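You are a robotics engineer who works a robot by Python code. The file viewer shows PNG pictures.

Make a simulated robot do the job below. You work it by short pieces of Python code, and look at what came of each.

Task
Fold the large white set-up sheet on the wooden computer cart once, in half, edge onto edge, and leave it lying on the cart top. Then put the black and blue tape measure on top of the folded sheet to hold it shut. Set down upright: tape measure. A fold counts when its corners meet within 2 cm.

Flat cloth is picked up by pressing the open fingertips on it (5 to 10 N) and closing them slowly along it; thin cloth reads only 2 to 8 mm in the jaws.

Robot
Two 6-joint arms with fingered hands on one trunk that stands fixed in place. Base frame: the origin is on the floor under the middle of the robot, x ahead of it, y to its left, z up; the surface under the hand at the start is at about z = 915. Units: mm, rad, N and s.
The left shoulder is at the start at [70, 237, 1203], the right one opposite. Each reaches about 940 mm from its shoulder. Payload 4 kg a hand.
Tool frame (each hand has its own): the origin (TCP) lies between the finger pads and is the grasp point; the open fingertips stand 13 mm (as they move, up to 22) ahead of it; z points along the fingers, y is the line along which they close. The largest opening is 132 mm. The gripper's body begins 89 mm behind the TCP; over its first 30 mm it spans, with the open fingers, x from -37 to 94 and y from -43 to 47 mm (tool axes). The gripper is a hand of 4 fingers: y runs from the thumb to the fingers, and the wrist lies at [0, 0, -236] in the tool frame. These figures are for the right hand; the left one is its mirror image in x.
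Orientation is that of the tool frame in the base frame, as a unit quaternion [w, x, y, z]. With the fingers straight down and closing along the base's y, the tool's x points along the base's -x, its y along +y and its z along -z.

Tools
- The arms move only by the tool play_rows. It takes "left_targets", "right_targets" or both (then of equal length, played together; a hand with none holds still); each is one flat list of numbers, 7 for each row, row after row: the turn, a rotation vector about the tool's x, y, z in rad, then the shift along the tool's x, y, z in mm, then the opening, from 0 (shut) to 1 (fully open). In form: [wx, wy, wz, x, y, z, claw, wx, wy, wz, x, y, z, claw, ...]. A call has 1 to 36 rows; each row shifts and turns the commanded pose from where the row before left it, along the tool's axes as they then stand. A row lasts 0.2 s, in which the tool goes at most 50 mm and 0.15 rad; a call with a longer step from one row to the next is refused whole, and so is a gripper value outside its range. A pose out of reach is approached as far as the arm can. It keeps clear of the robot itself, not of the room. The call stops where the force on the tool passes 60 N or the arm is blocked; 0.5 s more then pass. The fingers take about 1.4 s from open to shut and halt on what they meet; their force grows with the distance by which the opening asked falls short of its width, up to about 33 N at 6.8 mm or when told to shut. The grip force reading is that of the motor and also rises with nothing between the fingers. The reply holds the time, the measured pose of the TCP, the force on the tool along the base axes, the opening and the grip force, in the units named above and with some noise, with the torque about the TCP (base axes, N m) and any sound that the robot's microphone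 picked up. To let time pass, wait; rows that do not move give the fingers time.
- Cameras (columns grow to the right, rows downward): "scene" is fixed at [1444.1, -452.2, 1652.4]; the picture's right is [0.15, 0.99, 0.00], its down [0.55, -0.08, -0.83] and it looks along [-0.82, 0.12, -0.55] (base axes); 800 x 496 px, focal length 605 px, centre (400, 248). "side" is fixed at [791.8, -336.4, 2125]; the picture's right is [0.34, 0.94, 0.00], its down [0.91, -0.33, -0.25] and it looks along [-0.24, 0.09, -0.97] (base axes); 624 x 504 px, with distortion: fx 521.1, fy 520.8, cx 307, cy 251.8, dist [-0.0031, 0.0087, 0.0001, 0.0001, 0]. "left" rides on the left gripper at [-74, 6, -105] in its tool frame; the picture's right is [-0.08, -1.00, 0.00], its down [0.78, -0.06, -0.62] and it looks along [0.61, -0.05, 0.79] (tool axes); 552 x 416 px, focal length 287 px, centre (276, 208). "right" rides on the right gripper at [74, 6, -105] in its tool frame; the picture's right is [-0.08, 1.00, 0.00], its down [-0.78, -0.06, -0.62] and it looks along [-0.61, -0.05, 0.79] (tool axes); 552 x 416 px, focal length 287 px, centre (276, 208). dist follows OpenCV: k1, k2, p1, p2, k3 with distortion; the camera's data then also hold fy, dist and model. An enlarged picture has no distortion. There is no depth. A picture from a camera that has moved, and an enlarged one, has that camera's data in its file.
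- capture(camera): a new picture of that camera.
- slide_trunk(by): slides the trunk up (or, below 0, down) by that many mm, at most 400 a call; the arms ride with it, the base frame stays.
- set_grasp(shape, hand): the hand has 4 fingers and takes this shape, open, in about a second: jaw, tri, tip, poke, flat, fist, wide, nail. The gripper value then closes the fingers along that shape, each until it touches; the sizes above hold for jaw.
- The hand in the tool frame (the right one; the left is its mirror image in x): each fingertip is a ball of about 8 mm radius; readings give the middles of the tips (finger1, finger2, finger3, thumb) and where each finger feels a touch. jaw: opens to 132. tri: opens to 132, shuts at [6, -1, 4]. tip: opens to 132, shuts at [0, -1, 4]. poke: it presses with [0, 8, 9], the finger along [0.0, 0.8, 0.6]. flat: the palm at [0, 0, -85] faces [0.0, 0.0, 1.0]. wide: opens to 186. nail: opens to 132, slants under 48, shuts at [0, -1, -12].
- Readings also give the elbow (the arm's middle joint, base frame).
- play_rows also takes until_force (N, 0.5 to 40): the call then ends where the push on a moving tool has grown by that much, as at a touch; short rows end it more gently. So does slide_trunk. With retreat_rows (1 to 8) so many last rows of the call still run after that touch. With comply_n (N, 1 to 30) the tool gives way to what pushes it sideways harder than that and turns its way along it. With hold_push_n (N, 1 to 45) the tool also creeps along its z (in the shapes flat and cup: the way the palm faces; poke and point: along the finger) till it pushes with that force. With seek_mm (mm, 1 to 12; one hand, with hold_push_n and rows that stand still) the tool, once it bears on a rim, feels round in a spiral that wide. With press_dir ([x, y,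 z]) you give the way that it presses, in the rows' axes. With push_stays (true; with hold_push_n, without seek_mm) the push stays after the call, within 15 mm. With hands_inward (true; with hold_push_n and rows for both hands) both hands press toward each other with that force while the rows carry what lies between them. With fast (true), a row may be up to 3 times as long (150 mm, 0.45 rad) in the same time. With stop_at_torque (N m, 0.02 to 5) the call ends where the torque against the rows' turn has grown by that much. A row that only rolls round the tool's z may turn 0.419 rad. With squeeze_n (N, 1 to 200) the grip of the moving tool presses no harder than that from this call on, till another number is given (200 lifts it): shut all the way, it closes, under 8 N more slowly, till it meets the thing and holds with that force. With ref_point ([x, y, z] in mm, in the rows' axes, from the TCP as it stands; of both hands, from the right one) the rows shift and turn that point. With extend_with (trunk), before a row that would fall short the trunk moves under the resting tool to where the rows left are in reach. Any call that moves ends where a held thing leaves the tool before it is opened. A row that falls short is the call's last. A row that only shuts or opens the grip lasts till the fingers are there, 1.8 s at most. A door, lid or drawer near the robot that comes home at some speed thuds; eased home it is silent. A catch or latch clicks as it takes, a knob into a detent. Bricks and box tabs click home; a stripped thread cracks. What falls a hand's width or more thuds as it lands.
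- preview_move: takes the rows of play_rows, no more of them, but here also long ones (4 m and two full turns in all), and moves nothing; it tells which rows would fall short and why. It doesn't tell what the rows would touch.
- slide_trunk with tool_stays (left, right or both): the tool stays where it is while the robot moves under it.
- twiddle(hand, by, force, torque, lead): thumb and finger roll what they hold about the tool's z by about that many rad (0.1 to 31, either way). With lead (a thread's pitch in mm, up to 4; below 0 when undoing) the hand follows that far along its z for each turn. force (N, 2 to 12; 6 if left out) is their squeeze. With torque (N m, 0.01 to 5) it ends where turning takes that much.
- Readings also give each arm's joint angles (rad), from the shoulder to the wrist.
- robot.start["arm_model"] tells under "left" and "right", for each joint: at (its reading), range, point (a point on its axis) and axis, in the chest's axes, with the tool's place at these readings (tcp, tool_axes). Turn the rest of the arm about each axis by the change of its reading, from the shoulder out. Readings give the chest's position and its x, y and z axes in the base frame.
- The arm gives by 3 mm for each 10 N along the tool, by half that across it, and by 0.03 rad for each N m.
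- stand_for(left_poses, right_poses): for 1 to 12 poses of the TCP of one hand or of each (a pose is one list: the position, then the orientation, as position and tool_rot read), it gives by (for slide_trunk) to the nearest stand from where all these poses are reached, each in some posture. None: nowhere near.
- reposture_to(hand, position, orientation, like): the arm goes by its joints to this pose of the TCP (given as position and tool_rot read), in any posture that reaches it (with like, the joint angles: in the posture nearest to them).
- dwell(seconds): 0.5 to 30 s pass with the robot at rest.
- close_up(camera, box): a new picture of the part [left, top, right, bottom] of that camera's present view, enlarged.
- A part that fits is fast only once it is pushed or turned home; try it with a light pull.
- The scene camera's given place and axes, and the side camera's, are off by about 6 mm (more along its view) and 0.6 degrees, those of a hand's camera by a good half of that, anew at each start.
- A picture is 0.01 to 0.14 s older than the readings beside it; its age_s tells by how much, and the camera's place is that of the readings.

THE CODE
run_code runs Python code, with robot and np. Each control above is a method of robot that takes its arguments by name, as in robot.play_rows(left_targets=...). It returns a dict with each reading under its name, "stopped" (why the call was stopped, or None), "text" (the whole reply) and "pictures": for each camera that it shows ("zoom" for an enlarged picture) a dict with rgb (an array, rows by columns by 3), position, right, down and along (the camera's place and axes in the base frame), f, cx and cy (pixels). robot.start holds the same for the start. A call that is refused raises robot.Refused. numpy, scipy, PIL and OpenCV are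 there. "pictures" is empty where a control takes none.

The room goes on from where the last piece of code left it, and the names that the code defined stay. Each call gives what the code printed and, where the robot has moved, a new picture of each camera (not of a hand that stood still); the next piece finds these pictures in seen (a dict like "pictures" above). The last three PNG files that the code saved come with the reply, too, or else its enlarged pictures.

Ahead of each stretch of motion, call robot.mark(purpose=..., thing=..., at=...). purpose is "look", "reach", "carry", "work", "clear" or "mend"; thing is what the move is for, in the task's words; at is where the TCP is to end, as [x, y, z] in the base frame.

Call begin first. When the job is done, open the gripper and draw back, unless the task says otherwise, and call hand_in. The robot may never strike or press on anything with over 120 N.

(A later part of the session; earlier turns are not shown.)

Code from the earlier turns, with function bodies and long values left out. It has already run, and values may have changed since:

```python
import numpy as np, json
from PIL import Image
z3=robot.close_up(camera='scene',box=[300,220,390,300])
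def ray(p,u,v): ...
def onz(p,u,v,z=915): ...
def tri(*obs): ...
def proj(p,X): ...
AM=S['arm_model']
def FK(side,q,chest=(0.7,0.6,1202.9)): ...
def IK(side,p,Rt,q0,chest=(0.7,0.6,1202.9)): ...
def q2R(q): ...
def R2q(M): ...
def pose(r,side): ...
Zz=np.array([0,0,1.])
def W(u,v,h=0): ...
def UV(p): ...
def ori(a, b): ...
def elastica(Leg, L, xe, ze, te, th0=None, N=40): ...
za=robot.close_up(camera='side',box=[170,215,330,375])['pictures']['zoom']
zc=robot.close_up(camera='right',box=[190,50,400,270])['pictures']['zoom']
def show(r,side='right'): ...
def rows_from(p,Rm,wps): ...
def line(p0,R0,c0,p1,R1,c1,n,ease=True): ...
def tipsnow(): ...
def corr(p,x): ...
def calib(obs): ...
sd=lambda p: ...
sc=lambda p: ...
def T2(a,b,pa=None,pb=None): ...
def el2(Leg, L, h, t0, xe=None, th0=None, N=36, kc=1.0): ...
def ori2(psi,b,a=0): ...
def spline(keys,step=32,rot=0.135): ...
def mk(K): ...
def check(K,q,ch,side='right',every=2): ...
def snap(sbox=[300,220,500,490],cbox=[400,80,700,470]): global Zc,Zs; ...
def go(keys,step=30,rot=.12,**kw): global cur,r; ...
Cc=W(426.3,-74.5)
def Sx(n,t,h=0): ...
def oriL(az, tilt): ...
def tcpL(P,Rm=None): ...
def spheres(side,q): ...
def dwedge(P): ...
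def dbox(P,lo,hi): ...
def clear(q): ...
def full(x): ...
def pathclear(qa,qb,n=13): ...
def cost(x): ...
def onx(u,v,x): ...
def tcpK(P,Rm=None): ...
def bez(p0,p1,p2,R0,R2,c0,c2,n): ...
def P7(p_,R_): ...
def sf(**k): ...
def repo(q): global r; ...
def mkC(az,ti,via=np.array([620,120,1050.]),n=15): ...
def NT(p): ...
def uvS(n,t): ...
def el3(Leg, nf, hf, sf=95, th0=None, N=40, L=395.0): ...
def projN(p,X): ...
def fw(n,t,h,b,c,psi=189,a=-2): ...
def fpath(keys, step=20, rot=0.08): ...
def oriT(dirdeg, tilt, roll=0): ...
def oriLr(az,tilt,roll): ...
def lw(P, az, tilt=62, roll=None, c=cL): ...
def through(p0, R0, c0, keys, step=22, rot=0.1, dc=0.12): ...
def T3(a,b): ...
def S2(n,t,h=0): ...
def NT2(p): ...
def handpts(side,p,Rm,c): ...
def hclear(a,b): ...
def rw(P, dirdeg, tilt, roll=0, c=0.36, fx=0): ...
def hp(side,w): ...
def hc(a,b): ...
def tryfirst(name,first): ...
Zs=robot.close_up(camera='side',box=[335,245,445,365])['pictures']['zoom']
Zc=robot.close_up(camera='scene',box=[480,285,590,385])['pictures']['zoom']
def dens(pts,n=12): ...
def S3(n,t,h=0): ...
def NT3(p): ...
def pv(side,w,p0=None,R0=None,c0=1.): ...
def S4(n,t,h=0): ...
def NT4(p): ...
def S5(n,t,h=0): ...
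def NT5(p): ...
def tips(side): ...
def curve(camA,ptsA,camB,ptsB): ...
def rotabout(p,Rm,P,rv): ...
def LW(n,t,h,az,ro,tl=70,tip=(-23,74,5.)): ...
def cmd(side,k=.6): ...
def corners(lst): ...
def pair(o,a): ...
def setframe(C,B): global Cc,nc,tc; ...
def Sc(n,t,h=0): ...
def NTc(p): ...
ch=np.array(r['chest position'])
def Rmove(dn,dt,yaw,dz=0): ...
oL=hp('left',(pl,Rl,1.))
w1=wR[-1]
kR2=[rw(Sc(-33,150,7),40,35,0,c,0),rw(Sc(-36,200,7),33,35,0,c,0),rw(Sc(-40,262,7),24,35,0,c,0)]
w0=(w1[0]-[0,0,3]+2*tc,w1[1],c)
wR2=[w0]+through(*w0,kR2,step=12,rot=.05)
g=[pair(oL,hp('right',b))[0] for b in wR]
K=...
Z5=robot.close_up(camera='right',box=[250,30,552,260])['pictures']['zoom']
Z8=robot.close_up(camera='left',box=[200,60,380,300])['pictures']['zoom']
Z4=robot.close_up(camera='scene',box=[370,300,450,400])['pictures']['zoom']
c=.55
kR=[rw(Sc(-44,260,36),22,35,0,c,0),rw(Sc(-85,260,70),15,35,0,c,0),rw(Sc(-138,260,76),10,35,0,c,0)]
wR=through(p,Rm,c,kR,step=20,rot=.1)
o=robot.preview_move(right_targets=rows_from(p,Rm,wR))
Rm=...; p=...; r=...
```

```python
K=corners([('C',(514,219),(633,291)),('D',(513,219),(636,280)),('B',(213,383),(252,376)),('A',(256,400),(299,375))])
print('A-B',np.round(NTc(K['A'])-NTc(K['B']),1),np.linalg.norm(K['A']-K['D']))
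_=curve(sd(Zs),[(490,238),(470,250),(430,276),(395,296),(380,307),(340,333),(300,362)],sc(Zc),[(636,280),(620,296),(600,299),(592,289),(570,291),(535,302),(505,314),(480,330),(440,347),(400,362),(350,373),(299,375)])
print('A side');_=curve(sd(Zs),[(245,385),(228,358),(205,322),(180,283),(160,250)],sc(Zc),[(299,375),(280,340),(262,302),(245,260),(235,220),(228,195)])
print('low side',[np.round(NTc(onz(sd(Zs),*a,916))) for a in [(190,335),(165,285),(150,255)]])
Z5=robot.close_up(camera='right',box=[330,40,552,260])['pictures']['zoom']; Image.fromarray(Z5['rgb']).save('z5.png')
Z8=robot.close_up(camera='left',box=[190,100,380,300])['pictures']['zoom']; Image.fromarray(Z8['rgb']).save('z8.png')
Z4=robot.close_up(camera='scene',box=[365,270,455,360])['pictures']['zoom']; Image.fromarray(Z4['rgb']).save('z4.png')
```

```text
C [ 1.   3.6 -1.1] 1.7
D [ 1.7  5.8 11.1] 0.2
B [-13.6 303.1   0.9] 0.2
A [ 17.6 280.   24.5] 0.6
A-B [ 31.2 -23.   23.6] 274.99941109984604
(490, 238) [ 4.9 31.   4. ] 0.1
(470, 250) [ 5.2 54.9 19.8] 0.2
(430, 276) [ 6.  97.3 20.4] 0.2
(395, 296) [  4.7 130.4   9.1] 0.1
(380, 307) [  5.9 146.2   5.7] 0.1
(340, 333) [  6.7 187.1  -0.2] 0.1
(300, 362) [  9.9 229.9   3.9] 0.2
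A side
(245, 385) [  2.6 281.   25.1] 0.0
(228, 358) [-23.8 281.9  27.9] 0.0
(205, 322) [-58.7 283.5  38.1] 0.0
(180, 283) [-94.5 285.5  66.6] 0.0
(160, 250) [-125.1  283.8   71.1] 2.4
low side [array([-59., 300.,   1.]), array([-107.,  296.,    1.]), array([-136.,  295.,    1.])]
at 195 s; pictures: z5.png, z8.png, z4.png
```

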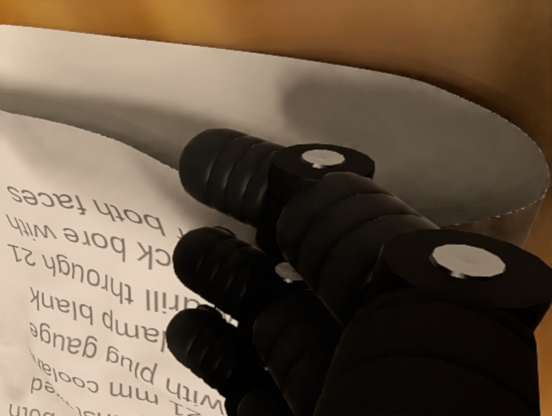

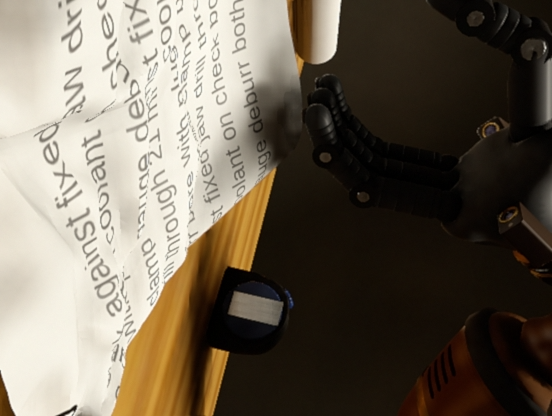

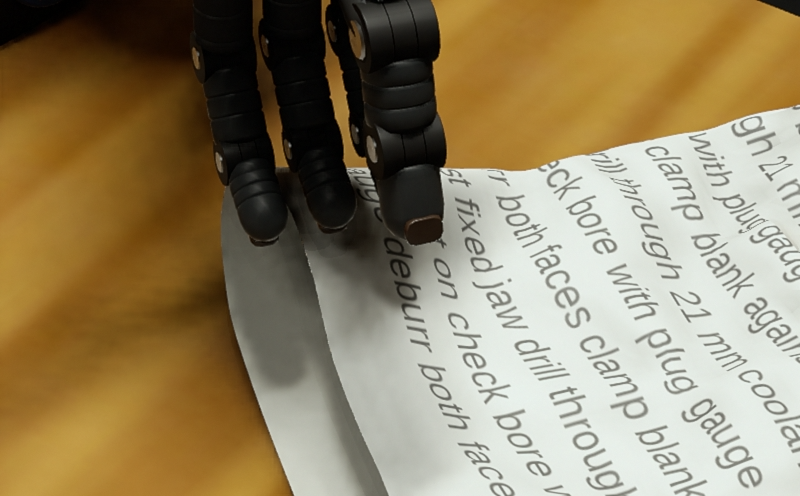

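```python
p,Rm=pose(r,'right'); c=.55; qR=np.array(r['right_joint angles'])
kR=[rw(Sc(-133,246,72),10,35,0,c,0),rw(Sc(-140,243,54),9,35,0,c,0),rw(Sc(-162,248,30),8,35,0,c,0),rw(Sc(-176,252,13),7,35,0,c,0)]
wR=through(p,Rm,c,kR,step=11,rot=.1)
print(np.round(IK('right',*wR[-1][:2],qR,ch)[0],2))
wE=rw(Sc(-215,252,8),7,35,0,c,0); a=hp('right',wE); print(np.round(IK('right',*wE[:2],qR,ch)[0],2),'tape clearance',np.round(min(np.linalg.norm(a[0]-np.array([390,-415,z]),axis=1).__sub__(a[1]).min() for z in (925,950))-42))
o=robot.preview_move(right_targets=rows_from(p,Rm,wR+through(*wR[-1],[wE]))); print(len(wR),o['text'][:100])
if o['text'].startswith('every row'):
    robot.mark(purpose='work',thing='set-up sheet',at=[float(x) for x in wR[-1][0]])
    r=robot.play_rows(right_targets=rows_from(p,Rm,wR)); p,Rm=pose(r,'right'); print(tips('right'),r['right_wrist_force'],'short' in r['text'])
    Z7=robot.close_up(camera='left',box=[0,0,400,380])['pictures']['zoom']; Image.fromarray(Z7['rgb']).save('z7.png')
    snap([240,225,430,415],[335,230,595,440])
```

```text
[ 0.12  0.33  0.    1.78 -2.77  1.28 -0.05]
[ 0.    0.4   0.    1.88 -2.72  1.25  0.  ] tape clearance 72.0
10 every row is in reach
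right fingertips at the last pose, as now bent (base frame): [[540.0, -358.0, 
[array([-177.4,  273.8,   15.6]), array([-175.4,  250.7,   13.2]), array([-174.8,  227.9,   15. ]), array([-104.4,  256. ,   67.7])] [0.6, -0.2, 0.4] False
at 197 s; pictures: scene, right, side, z7.png, z2.png, z0.png
```

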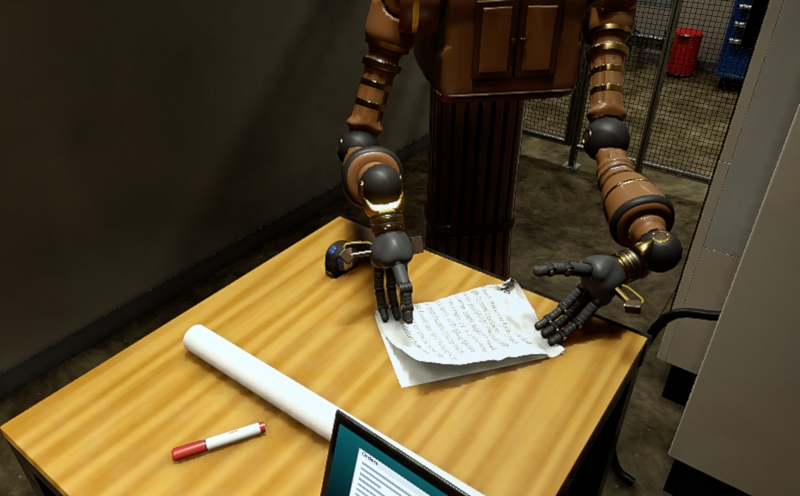

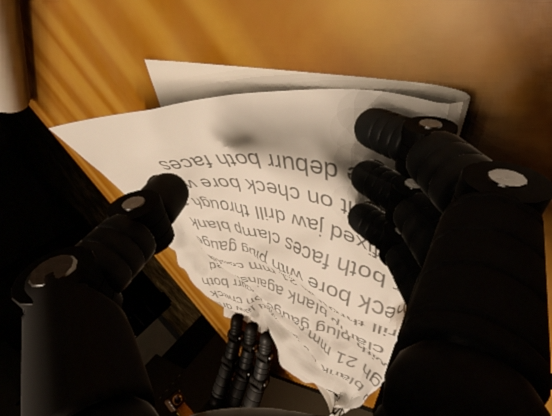

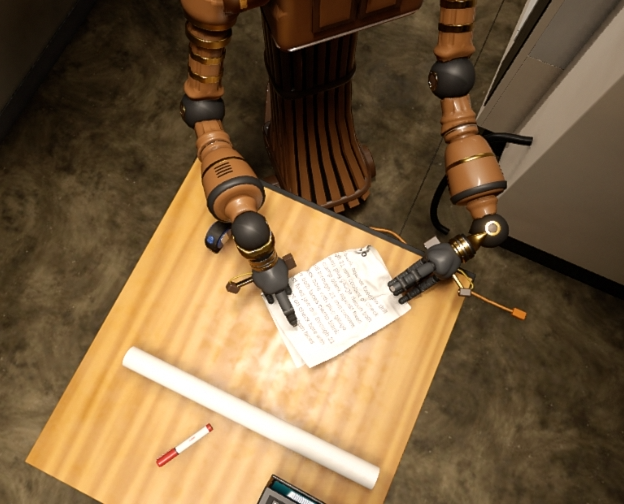

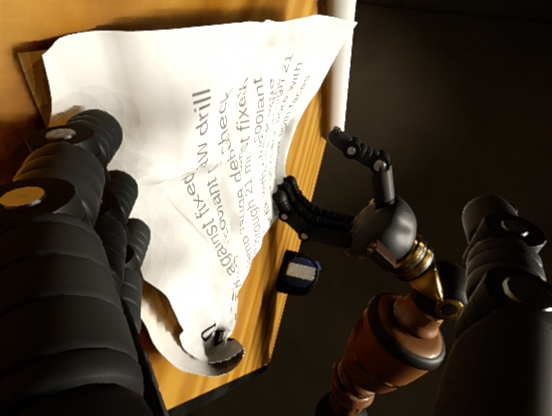

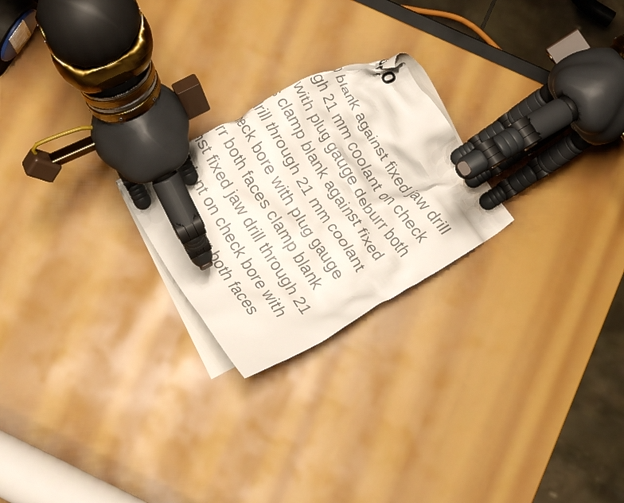

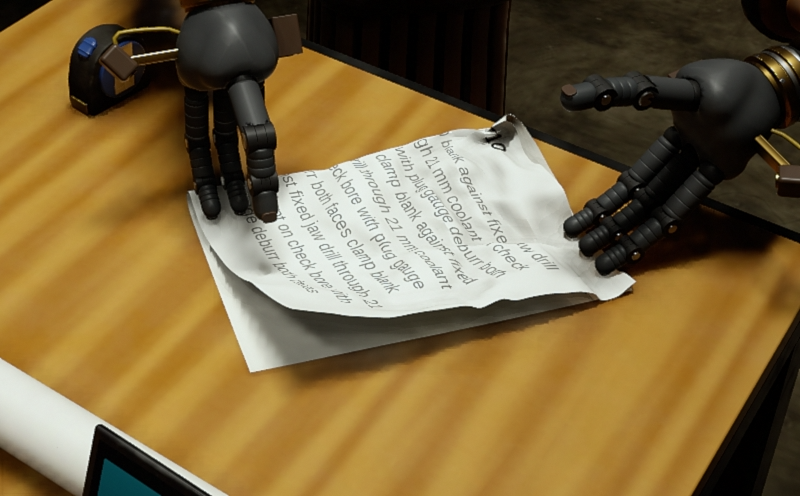

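```python
K=corners([('B',(211,379),(250,372)),('A',(245,379),(284,307)),('foldB',(119,180),(188,191))])
E=curve(sd(Zs),[(245,379),(232,362),(213,335),(195,308),(175,278),(155,245),(140,218)],sc(Zc),[(284,307),(265,294),(250,281),(240,279),(225,263),(210,240),(203,222),(196,200)])
E=np.array(E); print('len',np.linalg.norm(np.diff(E,axis=0),axis=1).sum())
print('low side',[np.round(NTc(onz(sd(Zs),*a,916))) for a in [(190,335),(165,280),(140,226)]])
Z5=robot.close_up(camera='right',box=[300,50,520,220])['pictures']['zoom']; Image.fromarray(Z5['rgb']).save('z5.png')
Z4=robot.close_up(camera='scene',box=[365,295,475,400])['pictures']['zoom']; Image.fromarray(Z4['rgb']).save('z4.png')
Z3=robot.close_up(camera='side',box=[255,280,335,380])['pictures']['zoom']; Image.fromarray(Z3['rgb']).save('z3.png')
```

```text
B [-17.4 303.    1. ] 0.0
A [ -1.3 282.1  70.3] 2.7
foldB [-206.5  286.    12.9] 1.1
(245, 379) [ -1.3 282.1  70.3] 2.7
(232, 362) [-17.8 281.3  57.6] 0.1
(213, 335) [-45.5 283.4  45.2] 0.0
(195, 308) [-73.6 284.6  32. ] 0.0
(175, 278) [-106.1  286.    15.3] 0.1
(155, 245) [-140.9  286.5    7.4] 0.0
(140, 218) [-168.4  285.8    6.6] 0.0
len 182.12142623649342
low side [array([-59., 300.,   1.]), array([-111.,  294.,    1.]), array([-163.,  289.,    1.])]
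at 197 s; pictures: z5.png, z4.png, z3.png
```

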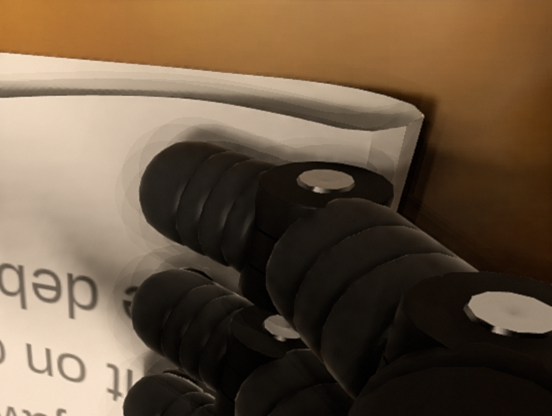

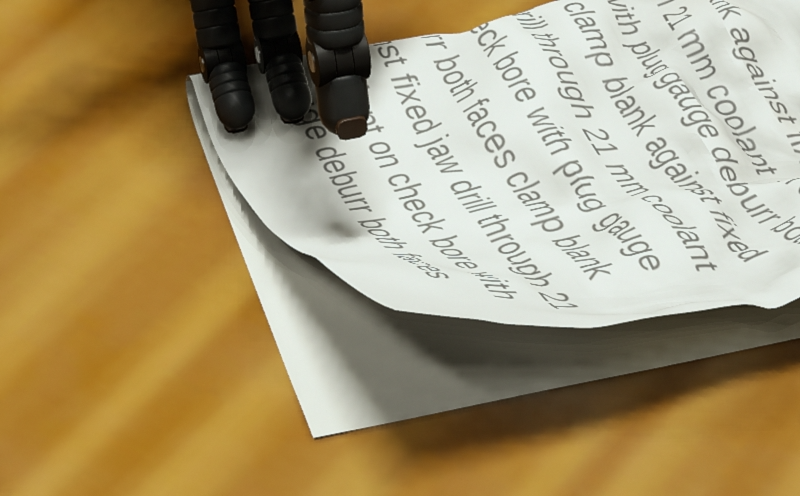

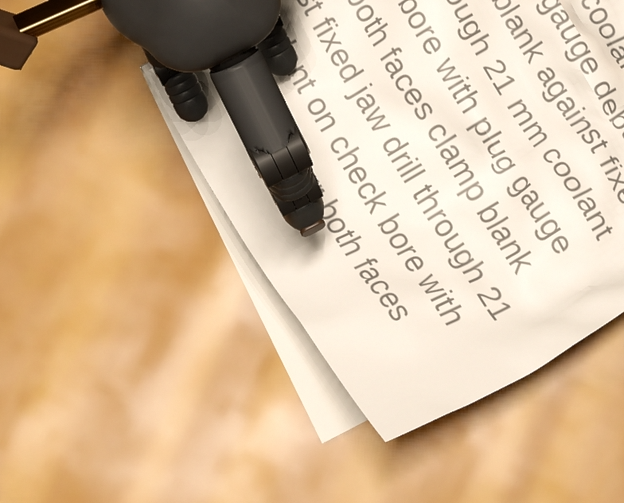

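```python
p,Rm=pose(r,'right'); c=.55; pl,Rl=pose(r,'left'); oL=hp('left',(pl,Rl,1.))
kR=[rw(Sc(-170,245,45),9,35,0,c,0),rw(Sc(-130,175,62),26,35,0,c,0),rw(Sc(-90,108,52),44,35,0,c,0),rw(Sc(-80,92,30),47,35,0,c,0),rw(Sc(-80,96,11),47,35,0,c,0)]
wR=through(p,Rm,c,kR,step=22,rot=.1)
w1=wR[-1]
kR2=[rw(Sc(-81,135,7),44,35,0,c,0),rw(Sc(-82,195,7),36,35,0,c,0),rw(Sc(-84,258,7),22,35,0,c,0)]
w0=(w1[0]-[0,0,4]+2*tc,w1[1],c); wR2=[w0]+through(*w0,kR2,step=12,rot=.05)
g=[pair(oL,hp('right',b))[0] for b in wR+wR2[:4]]; print(g)
o=robot.preview_move(right_targets=rows_from(p,Rm,wR+wR2)); print(len(wR),len(wR2),o['text'][:100])
if o['text'].startswith('every row') and min(g)>12:
    robot.mark(purpose='work',thing='set-up sheet',at=[float(x) for x in wR2[-1][0]])
    r=robot.play_rows(right_targets=rows_from(p,Rm,wR)); print(tips('right'),r['right_wrist_force'],'short' in r['text'])
    if 'short' not in r['text'] and not r['stopped']:
        r=robot.play_rows(right_targets=rows_from(w1[0],w1[1],wR2),hold_push_n=9,press_dir=[float(x) for x in w1[1].T@-Zz],push_stays=True)
    p,Rm=pose(r,'right'); print(tips('right'),r['right_wrist_force'],r['left_wrist_force'],r['left_wrist_torque'],'short' in r['text'])
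    Z7=robot.close_up(camera='left',box=[0,0,400,380])['pictures']['zoom']; Image.fromarray(Z7['rgb']).save('z7.png')
    snap([240,225,430,415],[335,230,595,440])
```

```text
[193, 186, 169, 145, 118, 92, 69, 45, 24, 6, -3, 6, 15, 19, 22, 30, 38]
13 17 every row is in reach
right fingertips at the last pose, as now bent (base frame): [[676.0, -338.0,
at 197 s; pictures: scene, side
```

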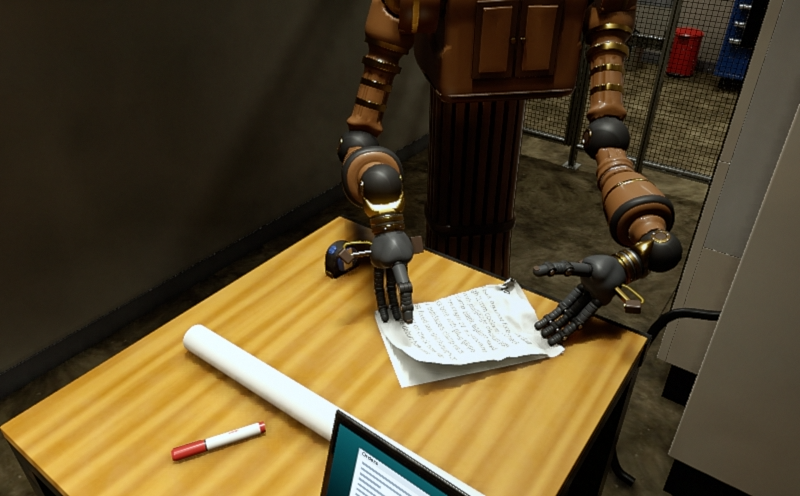

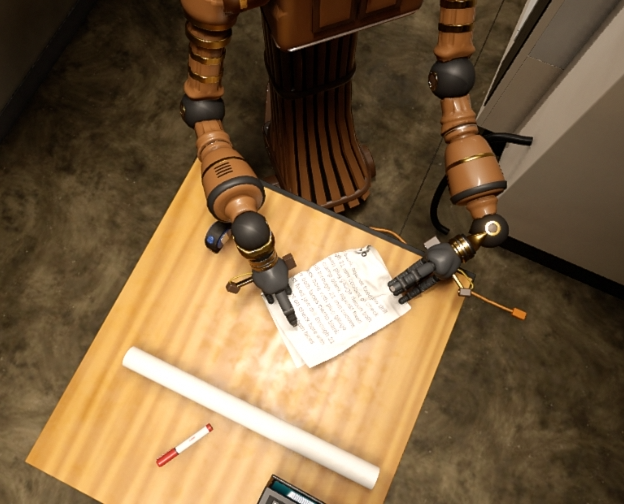

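```python
import inspect
snap([240,225,430,415],[335,230,595,440])
```

```text
at 197 s; pictures: z2.png, z0.png
```

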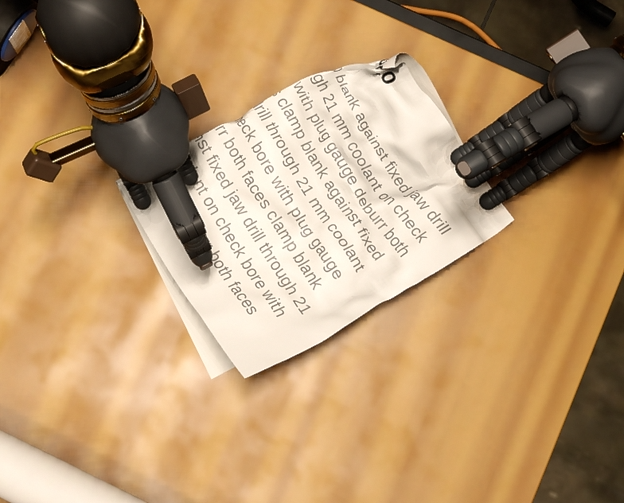

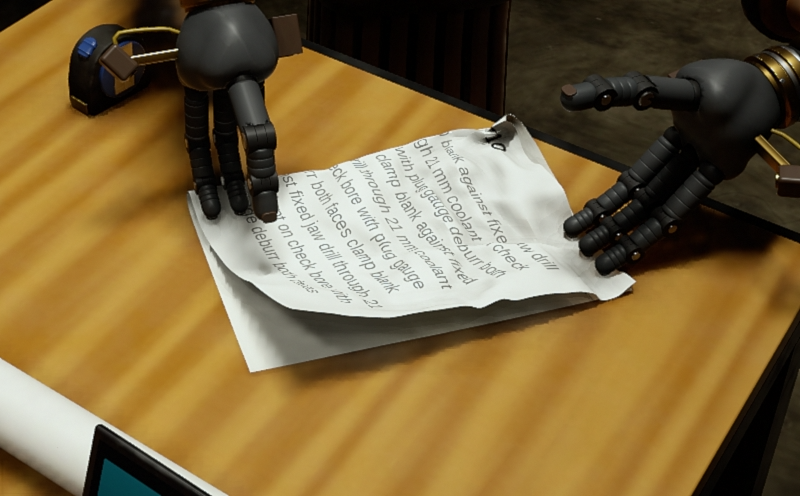

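```python
snap([280,240,400,375],[400,265,560,400])
def ov(Z,cam,fn,pts,col=(255,0,0)):
    im=Z['rgb'].copy()
    return im
print(Cc,nc,tc, r['chest position'])
print(tips('left'),tips('right'))
```

```text
[700.28 -46.5  915.  ] [0.98 0.2  0.  ] [ 0.2  -0.98  0.  ] [-3.6, -0.3, 1406.1]
[array([-20.9,  14. ,   8.3]), array([-43.2,  13.7,   8.6]), array([-66.9,  13.1,   8.7]), array([-44.7,  48.3, 154.3])] [array([-177.4,  273.8,   15.6]), array([-175.4,  250.7,   13.2]), array([-174.8,  227.9,   15. ]), array([-104.4,  256. ,   67.7])]
at 197 s; pictures: z2.png, z0.png
```

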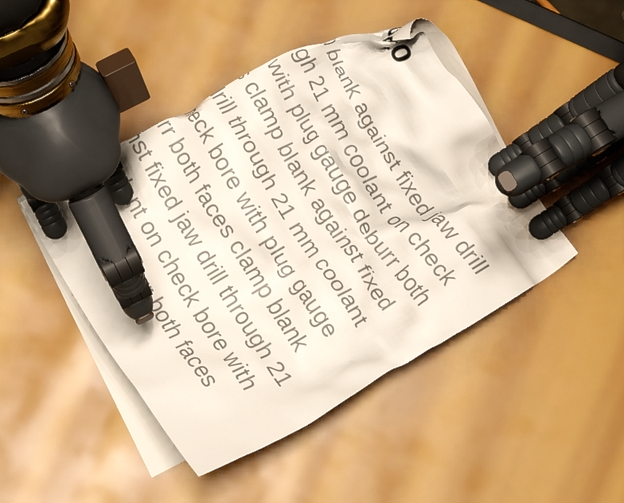

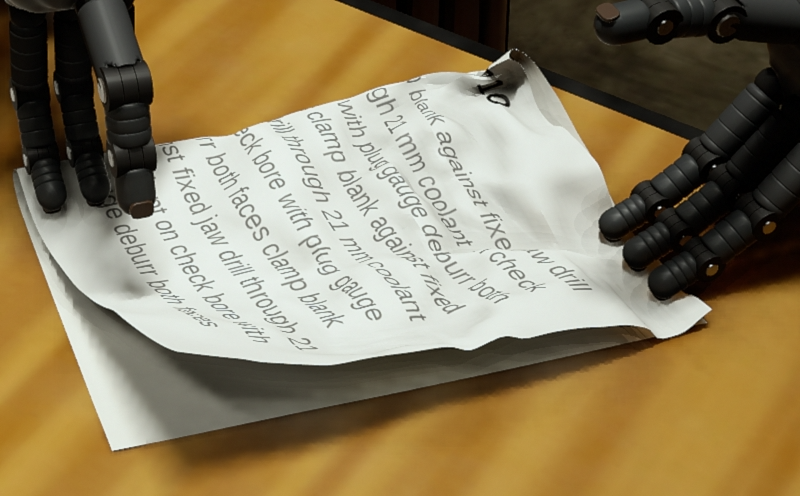

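```python
print('front')
fr=curve(sd(Zs),[(577,253),(540,279),(500,307),(460,334),(420,358),(390,371),(350,393),(310,416),(270,438),(235,458),(198,476)],sc(Zc),[(709,308),(690,327),(661,338),(645,328),(600,326),(545,334),(500,338),(470,350),(455,347),(400,357),(330,365),(260,361),(200,355),(170,350)])
print('side')
se=curve(sd(Zs),[(198,476),(165,425),(130,368),(100,318),(70,275),(45,240)],sc(Zc),[(170,350),(135,325),(110,310),(80,290),(55,255),(35,215),(20,175)])
corners([('A',(198,476),(170,350)),('B',(152,478),(112,450)),('D',(577,253),(709,308))])
```

```text
front
(577, 253) [ 1.9  6.4 10.8] 0.8
(540, 279) [ 3.7 32.4  1.7] 0.0
(500, 307) [ 5.8 67.7 21.9] 0.2
(460, 334) [ 7.1 98.9 28.4] 0.3
(420, 358) [  6.9 128.1  33. ] 0.0
(390, 371) [  4.3 147.4  32.8] 0.3
(350, 393) [  2.8 175.8  34.3] 0.3
(310, 416) [  2.2 203.7  39. ] 0.0
(270, 438) [  1.3 231.1  48.3] 0.3
(235, 458) [  0.7 255.3  58.2] 0.2
(198, 476) [ -1.4 279.6  68.3] 0.0
side
(198, 476) [ -1.8 280.8  68.8] 1.3
(165, 425) [-37.2 280.6  48.3] 0.0
(130, 368) [-78.8 280.9  24.4] 0.0
(100, 318) [-117.   280.8    2.7] 0.0
(70, 275) [-150.6  283.2   -2.5] 0.0
(45, 240) [-176.8  285.8    4.3] 0.0
A [ -1.8 280.8  68.8] 1.3
B [-16.9 302.8   1.5] 0.1
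D [ 1.9  6.4 10.8] 0.8
at 197 s; pictures: none, as the robot has not moved
```

```python
oL=hp('left',(*pose(r,'left'),1.))
ch=r['chest position']; q0=np.array(r['right_joint angles'])
TP=np.array([390,-415,915+35.])
O=np.array([-35,13.]); dr=np.array([-181,232.]); dr/=np.linalg.norm(dr)
def ray_(rr,h): return Sc(*(O+rr*dr),h)
for dd in (35,45,55):
  for tl in (30,35):
    q=q0.copy(); out=[]
    for rr in (150,185,250,325):
        w=rw(ray_(rr,9),dd,tl,0,.55); q,e=IK('right',w[0],w[1],q,ch); a=hp('right',w)
        out.append((rr,round(e,1),np.round(q[[1,3,4,5,6]],2).tolist(),pair(oL,a)[0],int((np.linalg.norm(a[0]-TP,axis=1)-a[1]).min()-52)))
    print(dd,tl); [print('  ',o) for o in out]
print(r['right_wrist_force'],r['left_wrist_force'])
```

```text
35 30
   (150, np.float64(0.0), [0.03, 1.61, -2.82, 1.47, -0.58], 50, 199)
   (185, np.float64(0.0), [0.12, 1.66, -2.73, 1.47, -0.56], 79, 167)
   (250, np.float64(0.0), [0.3, 1.73, -2.56, 1.44, -0.53], 139, 110)
   (325, np.float64(0.0), [0.54, 1.77, -2.33, 1.34, -0.51], 212, 44)
35 35
   (150, np.float64(0.0), [0.06, 1.65, -2.74, 1.39, -0.58], 52, 184)
   (185, np.float64(0.0), [0.15, 1.7, -2.65, 1.38, -0.57], 83, 157)
   (250, np.float64(0.0), [0.35, 1.76, -2.47, 1.34, -0.53], 144, 104)
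   (325, np.float64(0.0), [0.6, 1.79, -2.24, 1.21, -0.51], 215, 40)
45 30
   (150, np.float64(0.0), [0.05, 1.57, -2.72, 1.51, -0.74], 45, 199)
   (185, np.float64(0.0), [0.14, 1.62, -2.64, 1.51, -0.73], 73, 169)
   (250, np.float64(0.0), [0.32, 1.69, -2.46, 1.48, -0.71], 134, 108)
   (325, np.float64(0.0), [0.55, 1.72, -2.24, 1.39, -0.7], 206, 41)
45 35
   (150, np.float64(0.0), [0.09, 1.6, -2.63, 1.43, -0.74], 48, 183)
   (185, np.float64(0.0), [0.18, 1.65, -2.54, 1.43, -0.73], 79, 157)
   (250, np.float64(0.0), [0.37, 1.71, -2.36, 1.39, -0.71], 139, 104)
   (325, np.float64(0.0), [0.61, 1.73, -2.13, 1.27, -0.72], 209, 38)
55 30
   (150, np.float64(0.0), [0.08, 1.52, -2.64, 1.56, -0.9], 42, 200)
   (185, np.float64(0.0), [0.16, 1.57, -2.56, 1.57, -0.89], 71, 166)
   (250, np.float64(0.0), [0.33, 1.64, -2.39, 1.54, -0.88], 131, 105)
   (325, np.float64(0.0), [0.56, 1.67, -2.17, 1.45, -0.88], 203, 40)
55 35
   (150, np.float64(0.0), [0.12, 1.55, -2.53, 1.49, -0.91], 46, 184)
   (185, np.float64(0.0), [0.21, 1.59, -2.45, 1.49, -0.9], 77, 158)
   (250, np.float64(0.0), [0.38, 1.65, -2.27, 1.45, -0.89], 137, 101)
   (325, np.float64(0.0), [0.61, 1.67, -2.05, 1.35, -0.92], 206, 37)
[0.6, -0.2, 0.4] [-0.9, -0.5, 25.2]
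at 197 s; pictures: none, as the robot has not moved
```

```python
P,M=cmd('right')
keys=[rw(Sc(-170,240,32),12,35,0,.55), rw(ray_(175,40),40,35,0,.55), rw(ray_(158,26),45,35,0,.55), rw(ray_(160,13),45,35,0,.55)]
wp=through(P,M,.55,keys,step=24,rot=.12)
rows=rows_from(P,M,wp)
o=robot.preview_move(right_targets=rows); print(len(wp),o['text'][:200])
assert 'short' not in o['text'] or 'no row' in o['text'].lower(), o['text']
wE=rw(ray_(325,9),45,35,0,.55)
robot.mark(purpose='work',thing='set-up sheet',at=[float(x) for x in wE[0]])
r=robot.play_rows(right_targets=rows); print(r['stopped'],'short' in r['text'],r['right_wrist_force'],tips('right'))
P,M=cmd('right'); d3=dr[0]*nc+dr[1]*tc
st=[0,0,2,5,8,10,11,12,12,12,10,8,5]
wp=[(P+d3*s,M,.55) for s in np.cumsum(st)]
r=robot.play_rows(right_targets=rows_from(P,M,wp),hold_push_n=8,press_dir=list(M.T@-Zz),push_stays=True)
print(r['stopped'],'short' in r['text'],r['right_wrist_force'],r['left_wrist_force'],tips('right'),tips('left'))
snap([270,240,400,380],[385,255,565,410])
```

```text
8 every row is in reach
right fingertips at the last pose, as now bent (base frame): [[612.0, -226.0, 927.0], [596.0, -210.0, 926.0], [579.0, -194.0, 927.0], [648.0, -158.0, 979.0]]
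None False [0.2, 0.6, 0.3] [array([-121.3,  161. ,   13. ]), array([-133.9,  141.6,   10.5]), array([-147.4,  123.2,   12.2]), array([-73.9, 101.5,  63.7])]
None False [4.8, 6.3, 10.5] [-1.8, -0.4, 24.1] [array([-177.7,  230.7,    9.1]), array([-190.4,  212.1,    8.6]), array([-203. ,  192.2,    9.7]), array([-128.4,  171.3,   62. ])] [array([-21.3,  13. ,   9.1]), array([-43.6,  15. ,   8.2]), array([-66.9,  13.4,   8.7]), array([-44.8,  47.6, 154.5])]
at 203 s; pictures: scene, right, side, z2.png, z0.png
```

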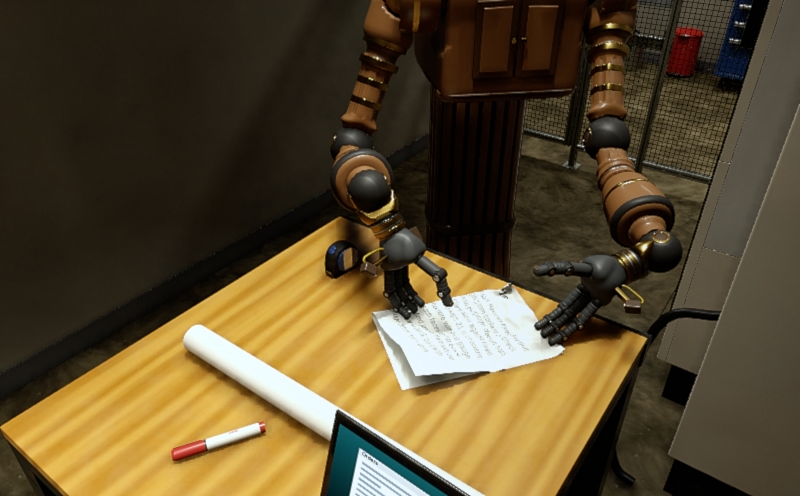

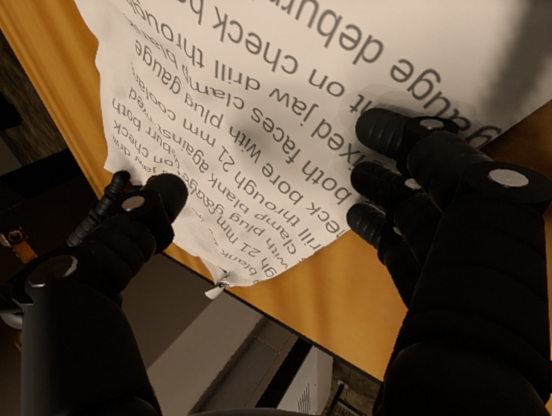

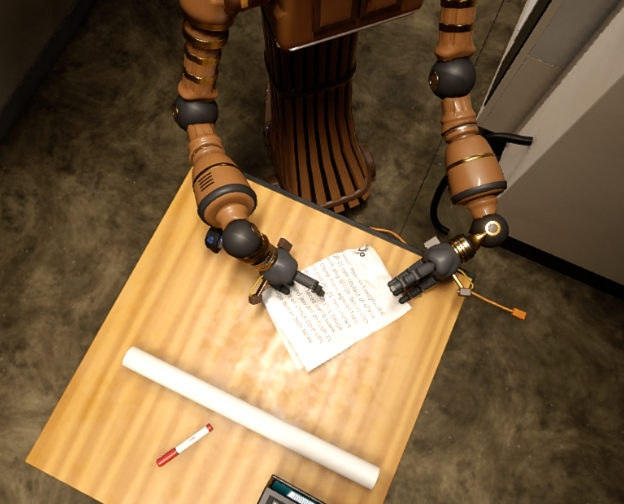

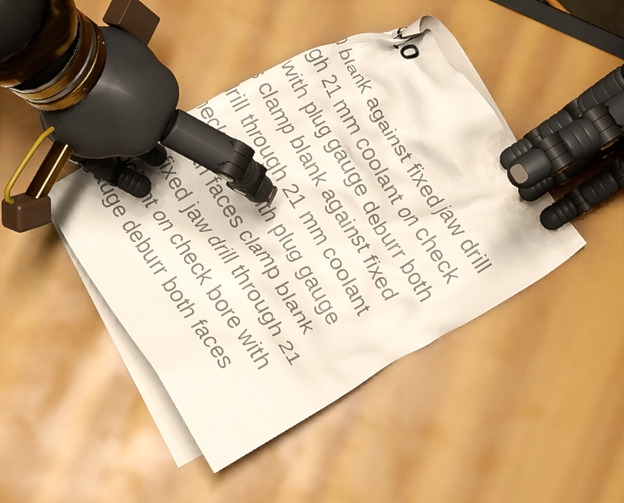

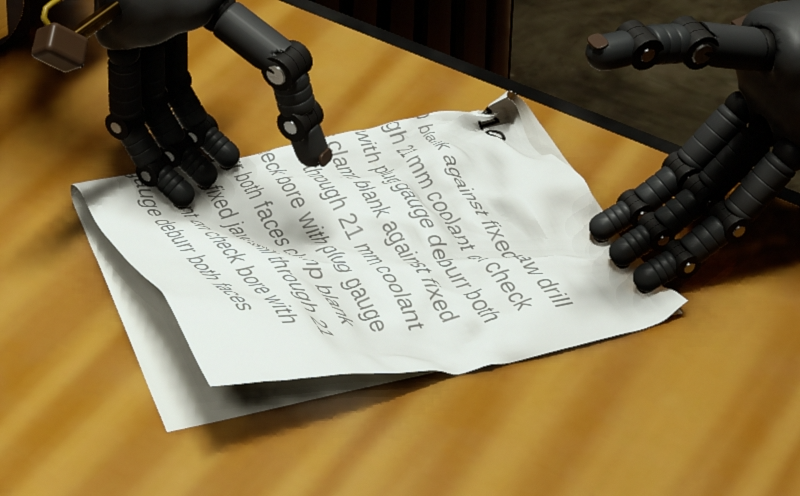

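```python
o=corners([('A',(215,473),(210,386)),('B',(178,466),(167,431)),('D',(586,242),(687,300))])
print(NTc(o['A'])-NTc(o['B']))
print('side')
se=curve(sd(Zs),[(215,473),(185,420),(160,378),(135,338),(100,285),(75,250),(55,218)],sc(Zc),[(210,386),(190,345),(163,292),(130,265),(100,225),(73,185)])
print('front')
fr=curve(sd(Zs),[(586,242),(550,266),(510,292),(470,320),(430,342),(395,358),(360,385),(320,408),(280,433),(245,455)],sc(Zc),[(687,300),(660,322),(620,333),(560,349),(500,364),(455,375),(425,371),(380,374),(320,379),(260,383),(210,386)])
```

```text
A [  3.3 286.3  42.1] 0.4
B [-13.4 303.1  -0. ] 0.0
D [1.2 4.9 9.9] 0.5
[ 16.72 -16.83  42.12]
side
(215, 473) [  3.3 286.3  42.1] 0.4
(185, 420) [-33.3 285.6  41.8] 0.2
(160, 378) [-63.1 285.8  43.4] 0.2
(135, 338) [-93.4 286.1  30.8] 0.2
(100, 285) [-135.4  288.1   17.7] 0.1
(75, 250) [-163.4  290.8   16.4] 0.2
(55, 218) [-188.9  291.1   11.3] 0.2
front
(586, 242) [1.2 4.9 9.9] 0.5
(550, 266) [ 2.2 30.6 -0.1] 0.2
(510, 292) [ 3.  62.4  0.8] 0.2
(470, 320) [ 4.8 94.9  3.2] 0.2
(430, 342) [  3.2 124.6   2.1] 0.1
(395, 358) [  0.2 149.2   1.3] 0.0
(360, 385) [  3.5 179.1  15.6] 0.1
(320, 408) [  2.7 208.9  22. ] 0.2
(280, 433) [  3.3 238.5  29.8] 0.3
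(245, 455) [  3.7 264.2  36.7] 0.3
at 203 s; pictures: none, as the robot has not moved
```

```python
P,M=cmd('right')
st=[3,6,7,7,7,7,7,7,7,7,6,4]
wp=[(P+d3*s,M,.55) for s in np.cumsum(st)]
robot.mark(purpose='work',thing='set-up sheet',at=[float(x) for x in wp[-1][0]])
r=robot.play_rows(right_targets=rows_from(P,M,wp),hold_push_n=10,press_dir=list(M.T@-Zz),push_stays=True)
print(r['stopped'],'short' in r['text'],r['right_wrist_force'],r['left_wrist_force'],tips('right'),tips('left'))
snap([270,240,400,380],[385,255,565,410])
```

```text
None False [1.3, 1.5, 8.3] [-0.7, 0.0, 24.1] [array([-227.2,  292.3,    8.5]), array([-239.1,  272.9,    8.8]), array([-251.8,  253.9,    9.3]), array([-176.7,  231.9,   61.6])] [array([-20.6,  13.6,   8.7]), array([-43.7,  14.3,   8.3]), array([-66.8,  13.1,   8.6]), array([-44.7,  47.8, 154.3])]
at 206 s; pictures: scene, right, side, z2.png, z0.png
```

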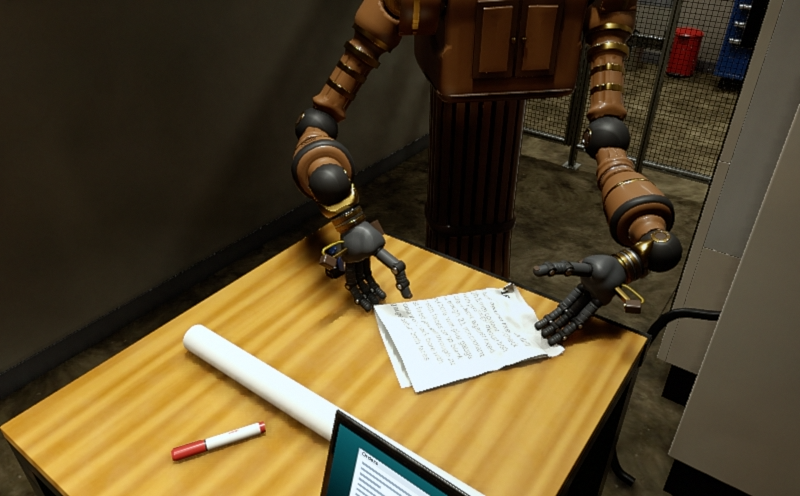

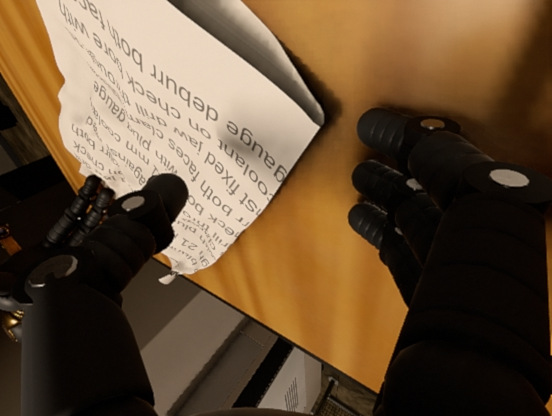

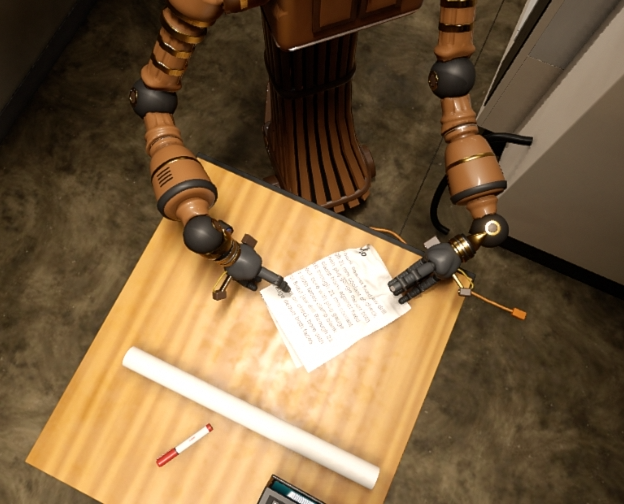

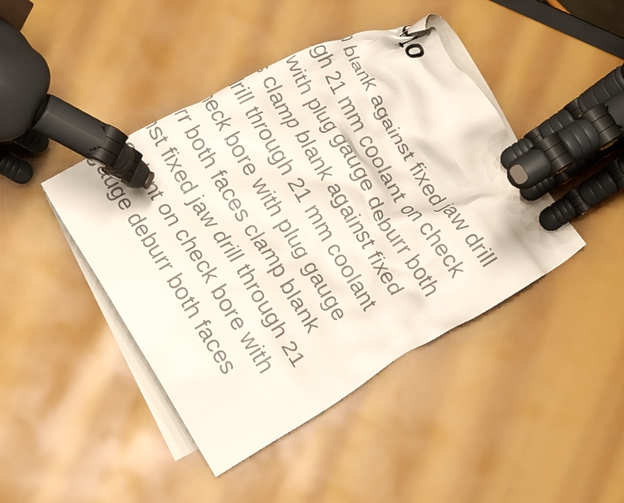

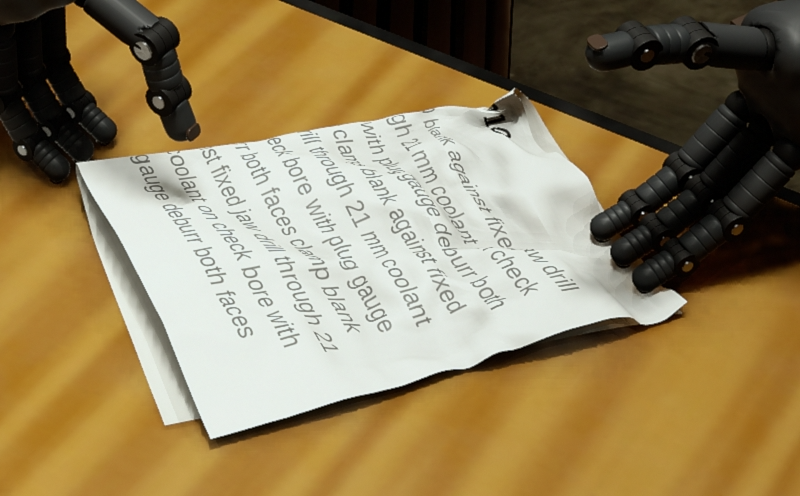

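```python
o=corners([('A',(217,477),(211,439)),('B',(176,460),(165,426)),('D',(585,242),(687,301)),('E',(41,184),(76,163))])
print(NTc(o['A'])-NTc(o['B']))
print('side')
se=curve(sd(Zs),[(217,477),(190,432),(160,383),(130,332),(100,283),(70,233)],sc(Zc),[(211,439),(190,392),(172,345),(150,300),(125,250),(100,208),(76,163)])
print('front')
fr=curve(sd(Zs),[(550,266),(510,293),(470,320),(430,342),(400,357),(360,386),(320,411),(280,436),(245,459)],sc(Zc),[(687,301),(665,320),(643,325),(632,318),(600,320),(550,337),(500,355),(470,369),(440,372),(400,385),(350,398),(300,414),(255,428),(211,439)])
print('fold')
fo=curve(sd(Zs),[(90,158),(130,135),(170,113),(210,92),(250,70),(300,50),(340,35),(380,29),(415,24),(433,13)],sc(Zc),[(76,163),(130,156),(200,148),(270,137),(330,125),(400,113),(450,106),(490,107),(500,98),(517,88)])
Image.fromarray(robot.close_up(camera='right',box=[30,0,400,300])['pictures']['zoom']['rgb']).save('z1.png')
```

```text
A [  5.2 285.9   6.5] 0.3
B [-17.3 302.6  -0.5] 0.3
D [1. 5. 9.] 0.2
E [-210.9  288.3   22.2] 0.1
[ 22.51 -16.66   7.01]
side
(217, 477) [  5.2 285.9   6.5] 0.3
(190, 432) [-27.1 286.   10.6] 0.0
(160, 383) [-62.2 286.9  21.9] 0.1
(130, 332) [-99.2 286.9  23.3] 0.0
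(100, 283) [-135.6  287.6   24.4] 0.1
(70, 233) [-173.6  288.    22.3] 0.0
front
(550, 266) [ 2.2 31.   1. ] 0.0
(510, 293) [ 3.9 65.7 15.6] 0.3
(470, 320) [ 4.8 97.1 13.5] 0.3
(430, 342) [  3.3 125.6   7.8] 0.2
(400, 357) [  1.4 146.6   4.2] 0.1
(360, 386) [  3.7 178.7   7.2] 0.2
(320, 411) [  4.  208.7   7.8] 0.1
(280, 436) [  4.2 238.3   6.2] 0.1
(245, 459) [  4.9 264.6   5.8] 0.1
fold
(90, 158) [-210.1  252.6   18.7] 0.3
(130, 135) [-210.6  221.8   14.4] 0.2
(170, 113) [-210.6  192.    11.4] 0.2
(210, 92) [-209.2  161.5   10.4] 0.3
(250, 70) [-208.6  131.4    9.9] 0.1
(300, 50) [-202.4   95.9   13.1] 0.4
(340, 35) [-197.2   68.5   14.9] 0.0
(380, 29) [-186.3   44.5   19.3] 0.1
(415, 24) [-175.2   25.4   30.6] 0.0
(433, 13) [-176.    13.9   33.1] 2.2
at 206 s; pictures: z1.png
```

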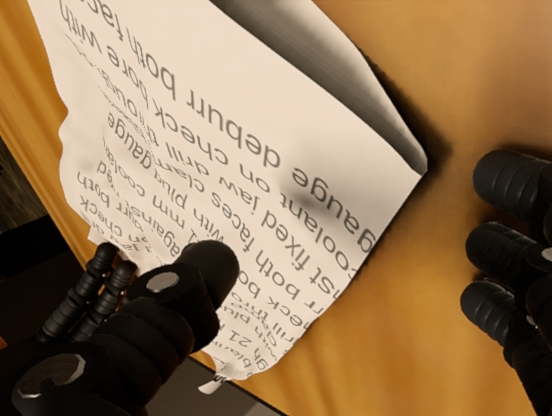

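```python
TPc=np.array([390,-415,950.])
found={}
def scan(name,v,depth=0):
    if isinstance(v,dict):
        if 'rgb' in v and 'position' in v:
            try:
                u=proj(v,TPc); H,Wd=v['rgb'].shape[:2]; z=(TPc-np.array(v['position']))@np.array(v['along'])
                if z>0 and 0<u[0]<Wd and 0<u[1]<H: found[name]=v; print(name,np.round(v['position']),round(v['f']),np.round(u),'mm/px',round(z/v['f'],2))
            except Exception as e: pass
        elif depth<3:
            for k,x in v.items(): scan(f'{name}[{k!r}]',x,depth+1)
    elif isinstance(v,(list,tuple)) and depth<2 and len(v)<30:
        for k,x in enumerate(v): scan(f'{name}[{k}]',x,depth+1)
for k,v in list(globals().items()):
    if not k.startswith('_') and k!='found': scan(k,v)
scan('robot.start',robot.start)
print(np.round(AM['right']['range'],2))
print(r['right_joint angles'], r['right_fingertips'])
```

```text
seen['scene'] [1444. -452. 1652.] 605 [343. 252.] mm/px 2.08
seen['left'] [ 713.   34. 1016.] 287 [274. 252.] mm/px 1.92
seen['side'] [ 792. -336. 2125.] 521 [218. 234.] mm/px 2.35
S['pictures']['scene'] [1444. -452. 1652.] 605 [343. 252.] mm/px 2.08
S['pictures']['right'] [ 282. -441. 1264.] 287 [308. 106.] mm/px 1.09
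S['pictures']['side'] [ 792. -336. 2125.] 521 [218. 234.] mm/px 2.35
z1['pictures']['zoom'] [ 792. -336. 2125.] 1007 [173.  65.] mm/px 1.22
z3['pictures']['zoom'] [1444. -452. 1652.] 3752 [385. 196.] mm/px 0.34
Z1 [ 792. -336. 2125.] 1007 [173.  65.] mm/px 1.22
Z2 [1444. -452. 1652.] 1112 [276.  58.] mm/px 1.13
za [ 792. -336. 2125.] 1637 [211.  58.] mm/px 0.75
zc [ 282. -441. 1264.] 542 [300. 106.] mm/px 0.58
Ma [ 792. -336. 2125.] 794 [  3. 356.] mm/px 1.54
Mb [1444. -452. 1652.] 605 [343. 252.] mm/px 2.08
HL [ 792.   36. 1014.] 287 [247. 323.] mm/px 1.96
Z7 [ 714.   36. 1017.] 314 [300. 276.] mm/px 1.76
Z8 [ 714.   36. 1016.] 596 [254. 317.] mm/px 0.93
robot.start['pictures']['scene'] [1444. -452. 1652.] 605 [343. 252.] mm/px 2.08
robot.start['pictures']['right'] [ 282. -441. 1264.] 287 [308. 106.] mm/px 1.09
robot.start['pictures']['side'] [ 792. -336. 2125.] 521 [218. 234.] mm/px 2.35
[[-1.15  2.97]
 [-0.4   2.57]
 [ 0.    0.  ]
 [ 0.03  2.51]
 [-2.86  2.86]
 [-2.01  2.01]
 [-3.    3.  ]]
[0.033, 0.623, 0.0, 1.73, -2.124, 1.271, -0.716] [[23.1, 45.9, 5.1], [0.3, 45.1, 5.3], [-22.5, 45.0, 4.8], [0.4, -46.3, 4.0]]
at 206 s; pictures: none, as the robot has not moved
```

```python
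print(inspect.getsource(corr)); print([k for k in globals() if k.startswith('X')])
def crop(p,box,k):
    im=Image.fromarray(p['rgb']).crop(box).resize((int((box[2]-box[0])*k),int((box[3]-box[1])*k)),Image.BICUBIC)
    q=dict(p); q['rgb']=np.array(im); q['f']=p['f']*k
    if 'fy' in p: q['fy']=p['fy']*k
    q['cx']=(p['cx']-box[0]+.5)*k-.5; q['cy']=(p['cy']-box[1]+.5)*k-.5; return q
def gam(a,g=.55): return (255*(a/255.)**g).astype(np.uint8)
Ta=crop(za,(140,0,290,130),5); Tb=crop(z3['pictures']['zoom'],(235,50,535,340),2.4); Tc=crop(zc,(210,20,390,190),4)
for n_,t_ in (('z0',Ta),('z1',Tb),('z2',Tc)): Image.fromarray(gam(t_['rgb'])).save(n_+'.png')
```

```text
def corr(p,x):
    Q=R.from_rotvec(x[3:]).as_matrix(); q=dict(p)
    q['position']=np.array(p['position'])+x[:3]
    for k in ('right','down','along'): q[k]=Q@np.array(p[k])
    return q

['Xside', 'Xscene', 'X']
at 206 s; pictures: z0.png, z1.png, z2.png
```

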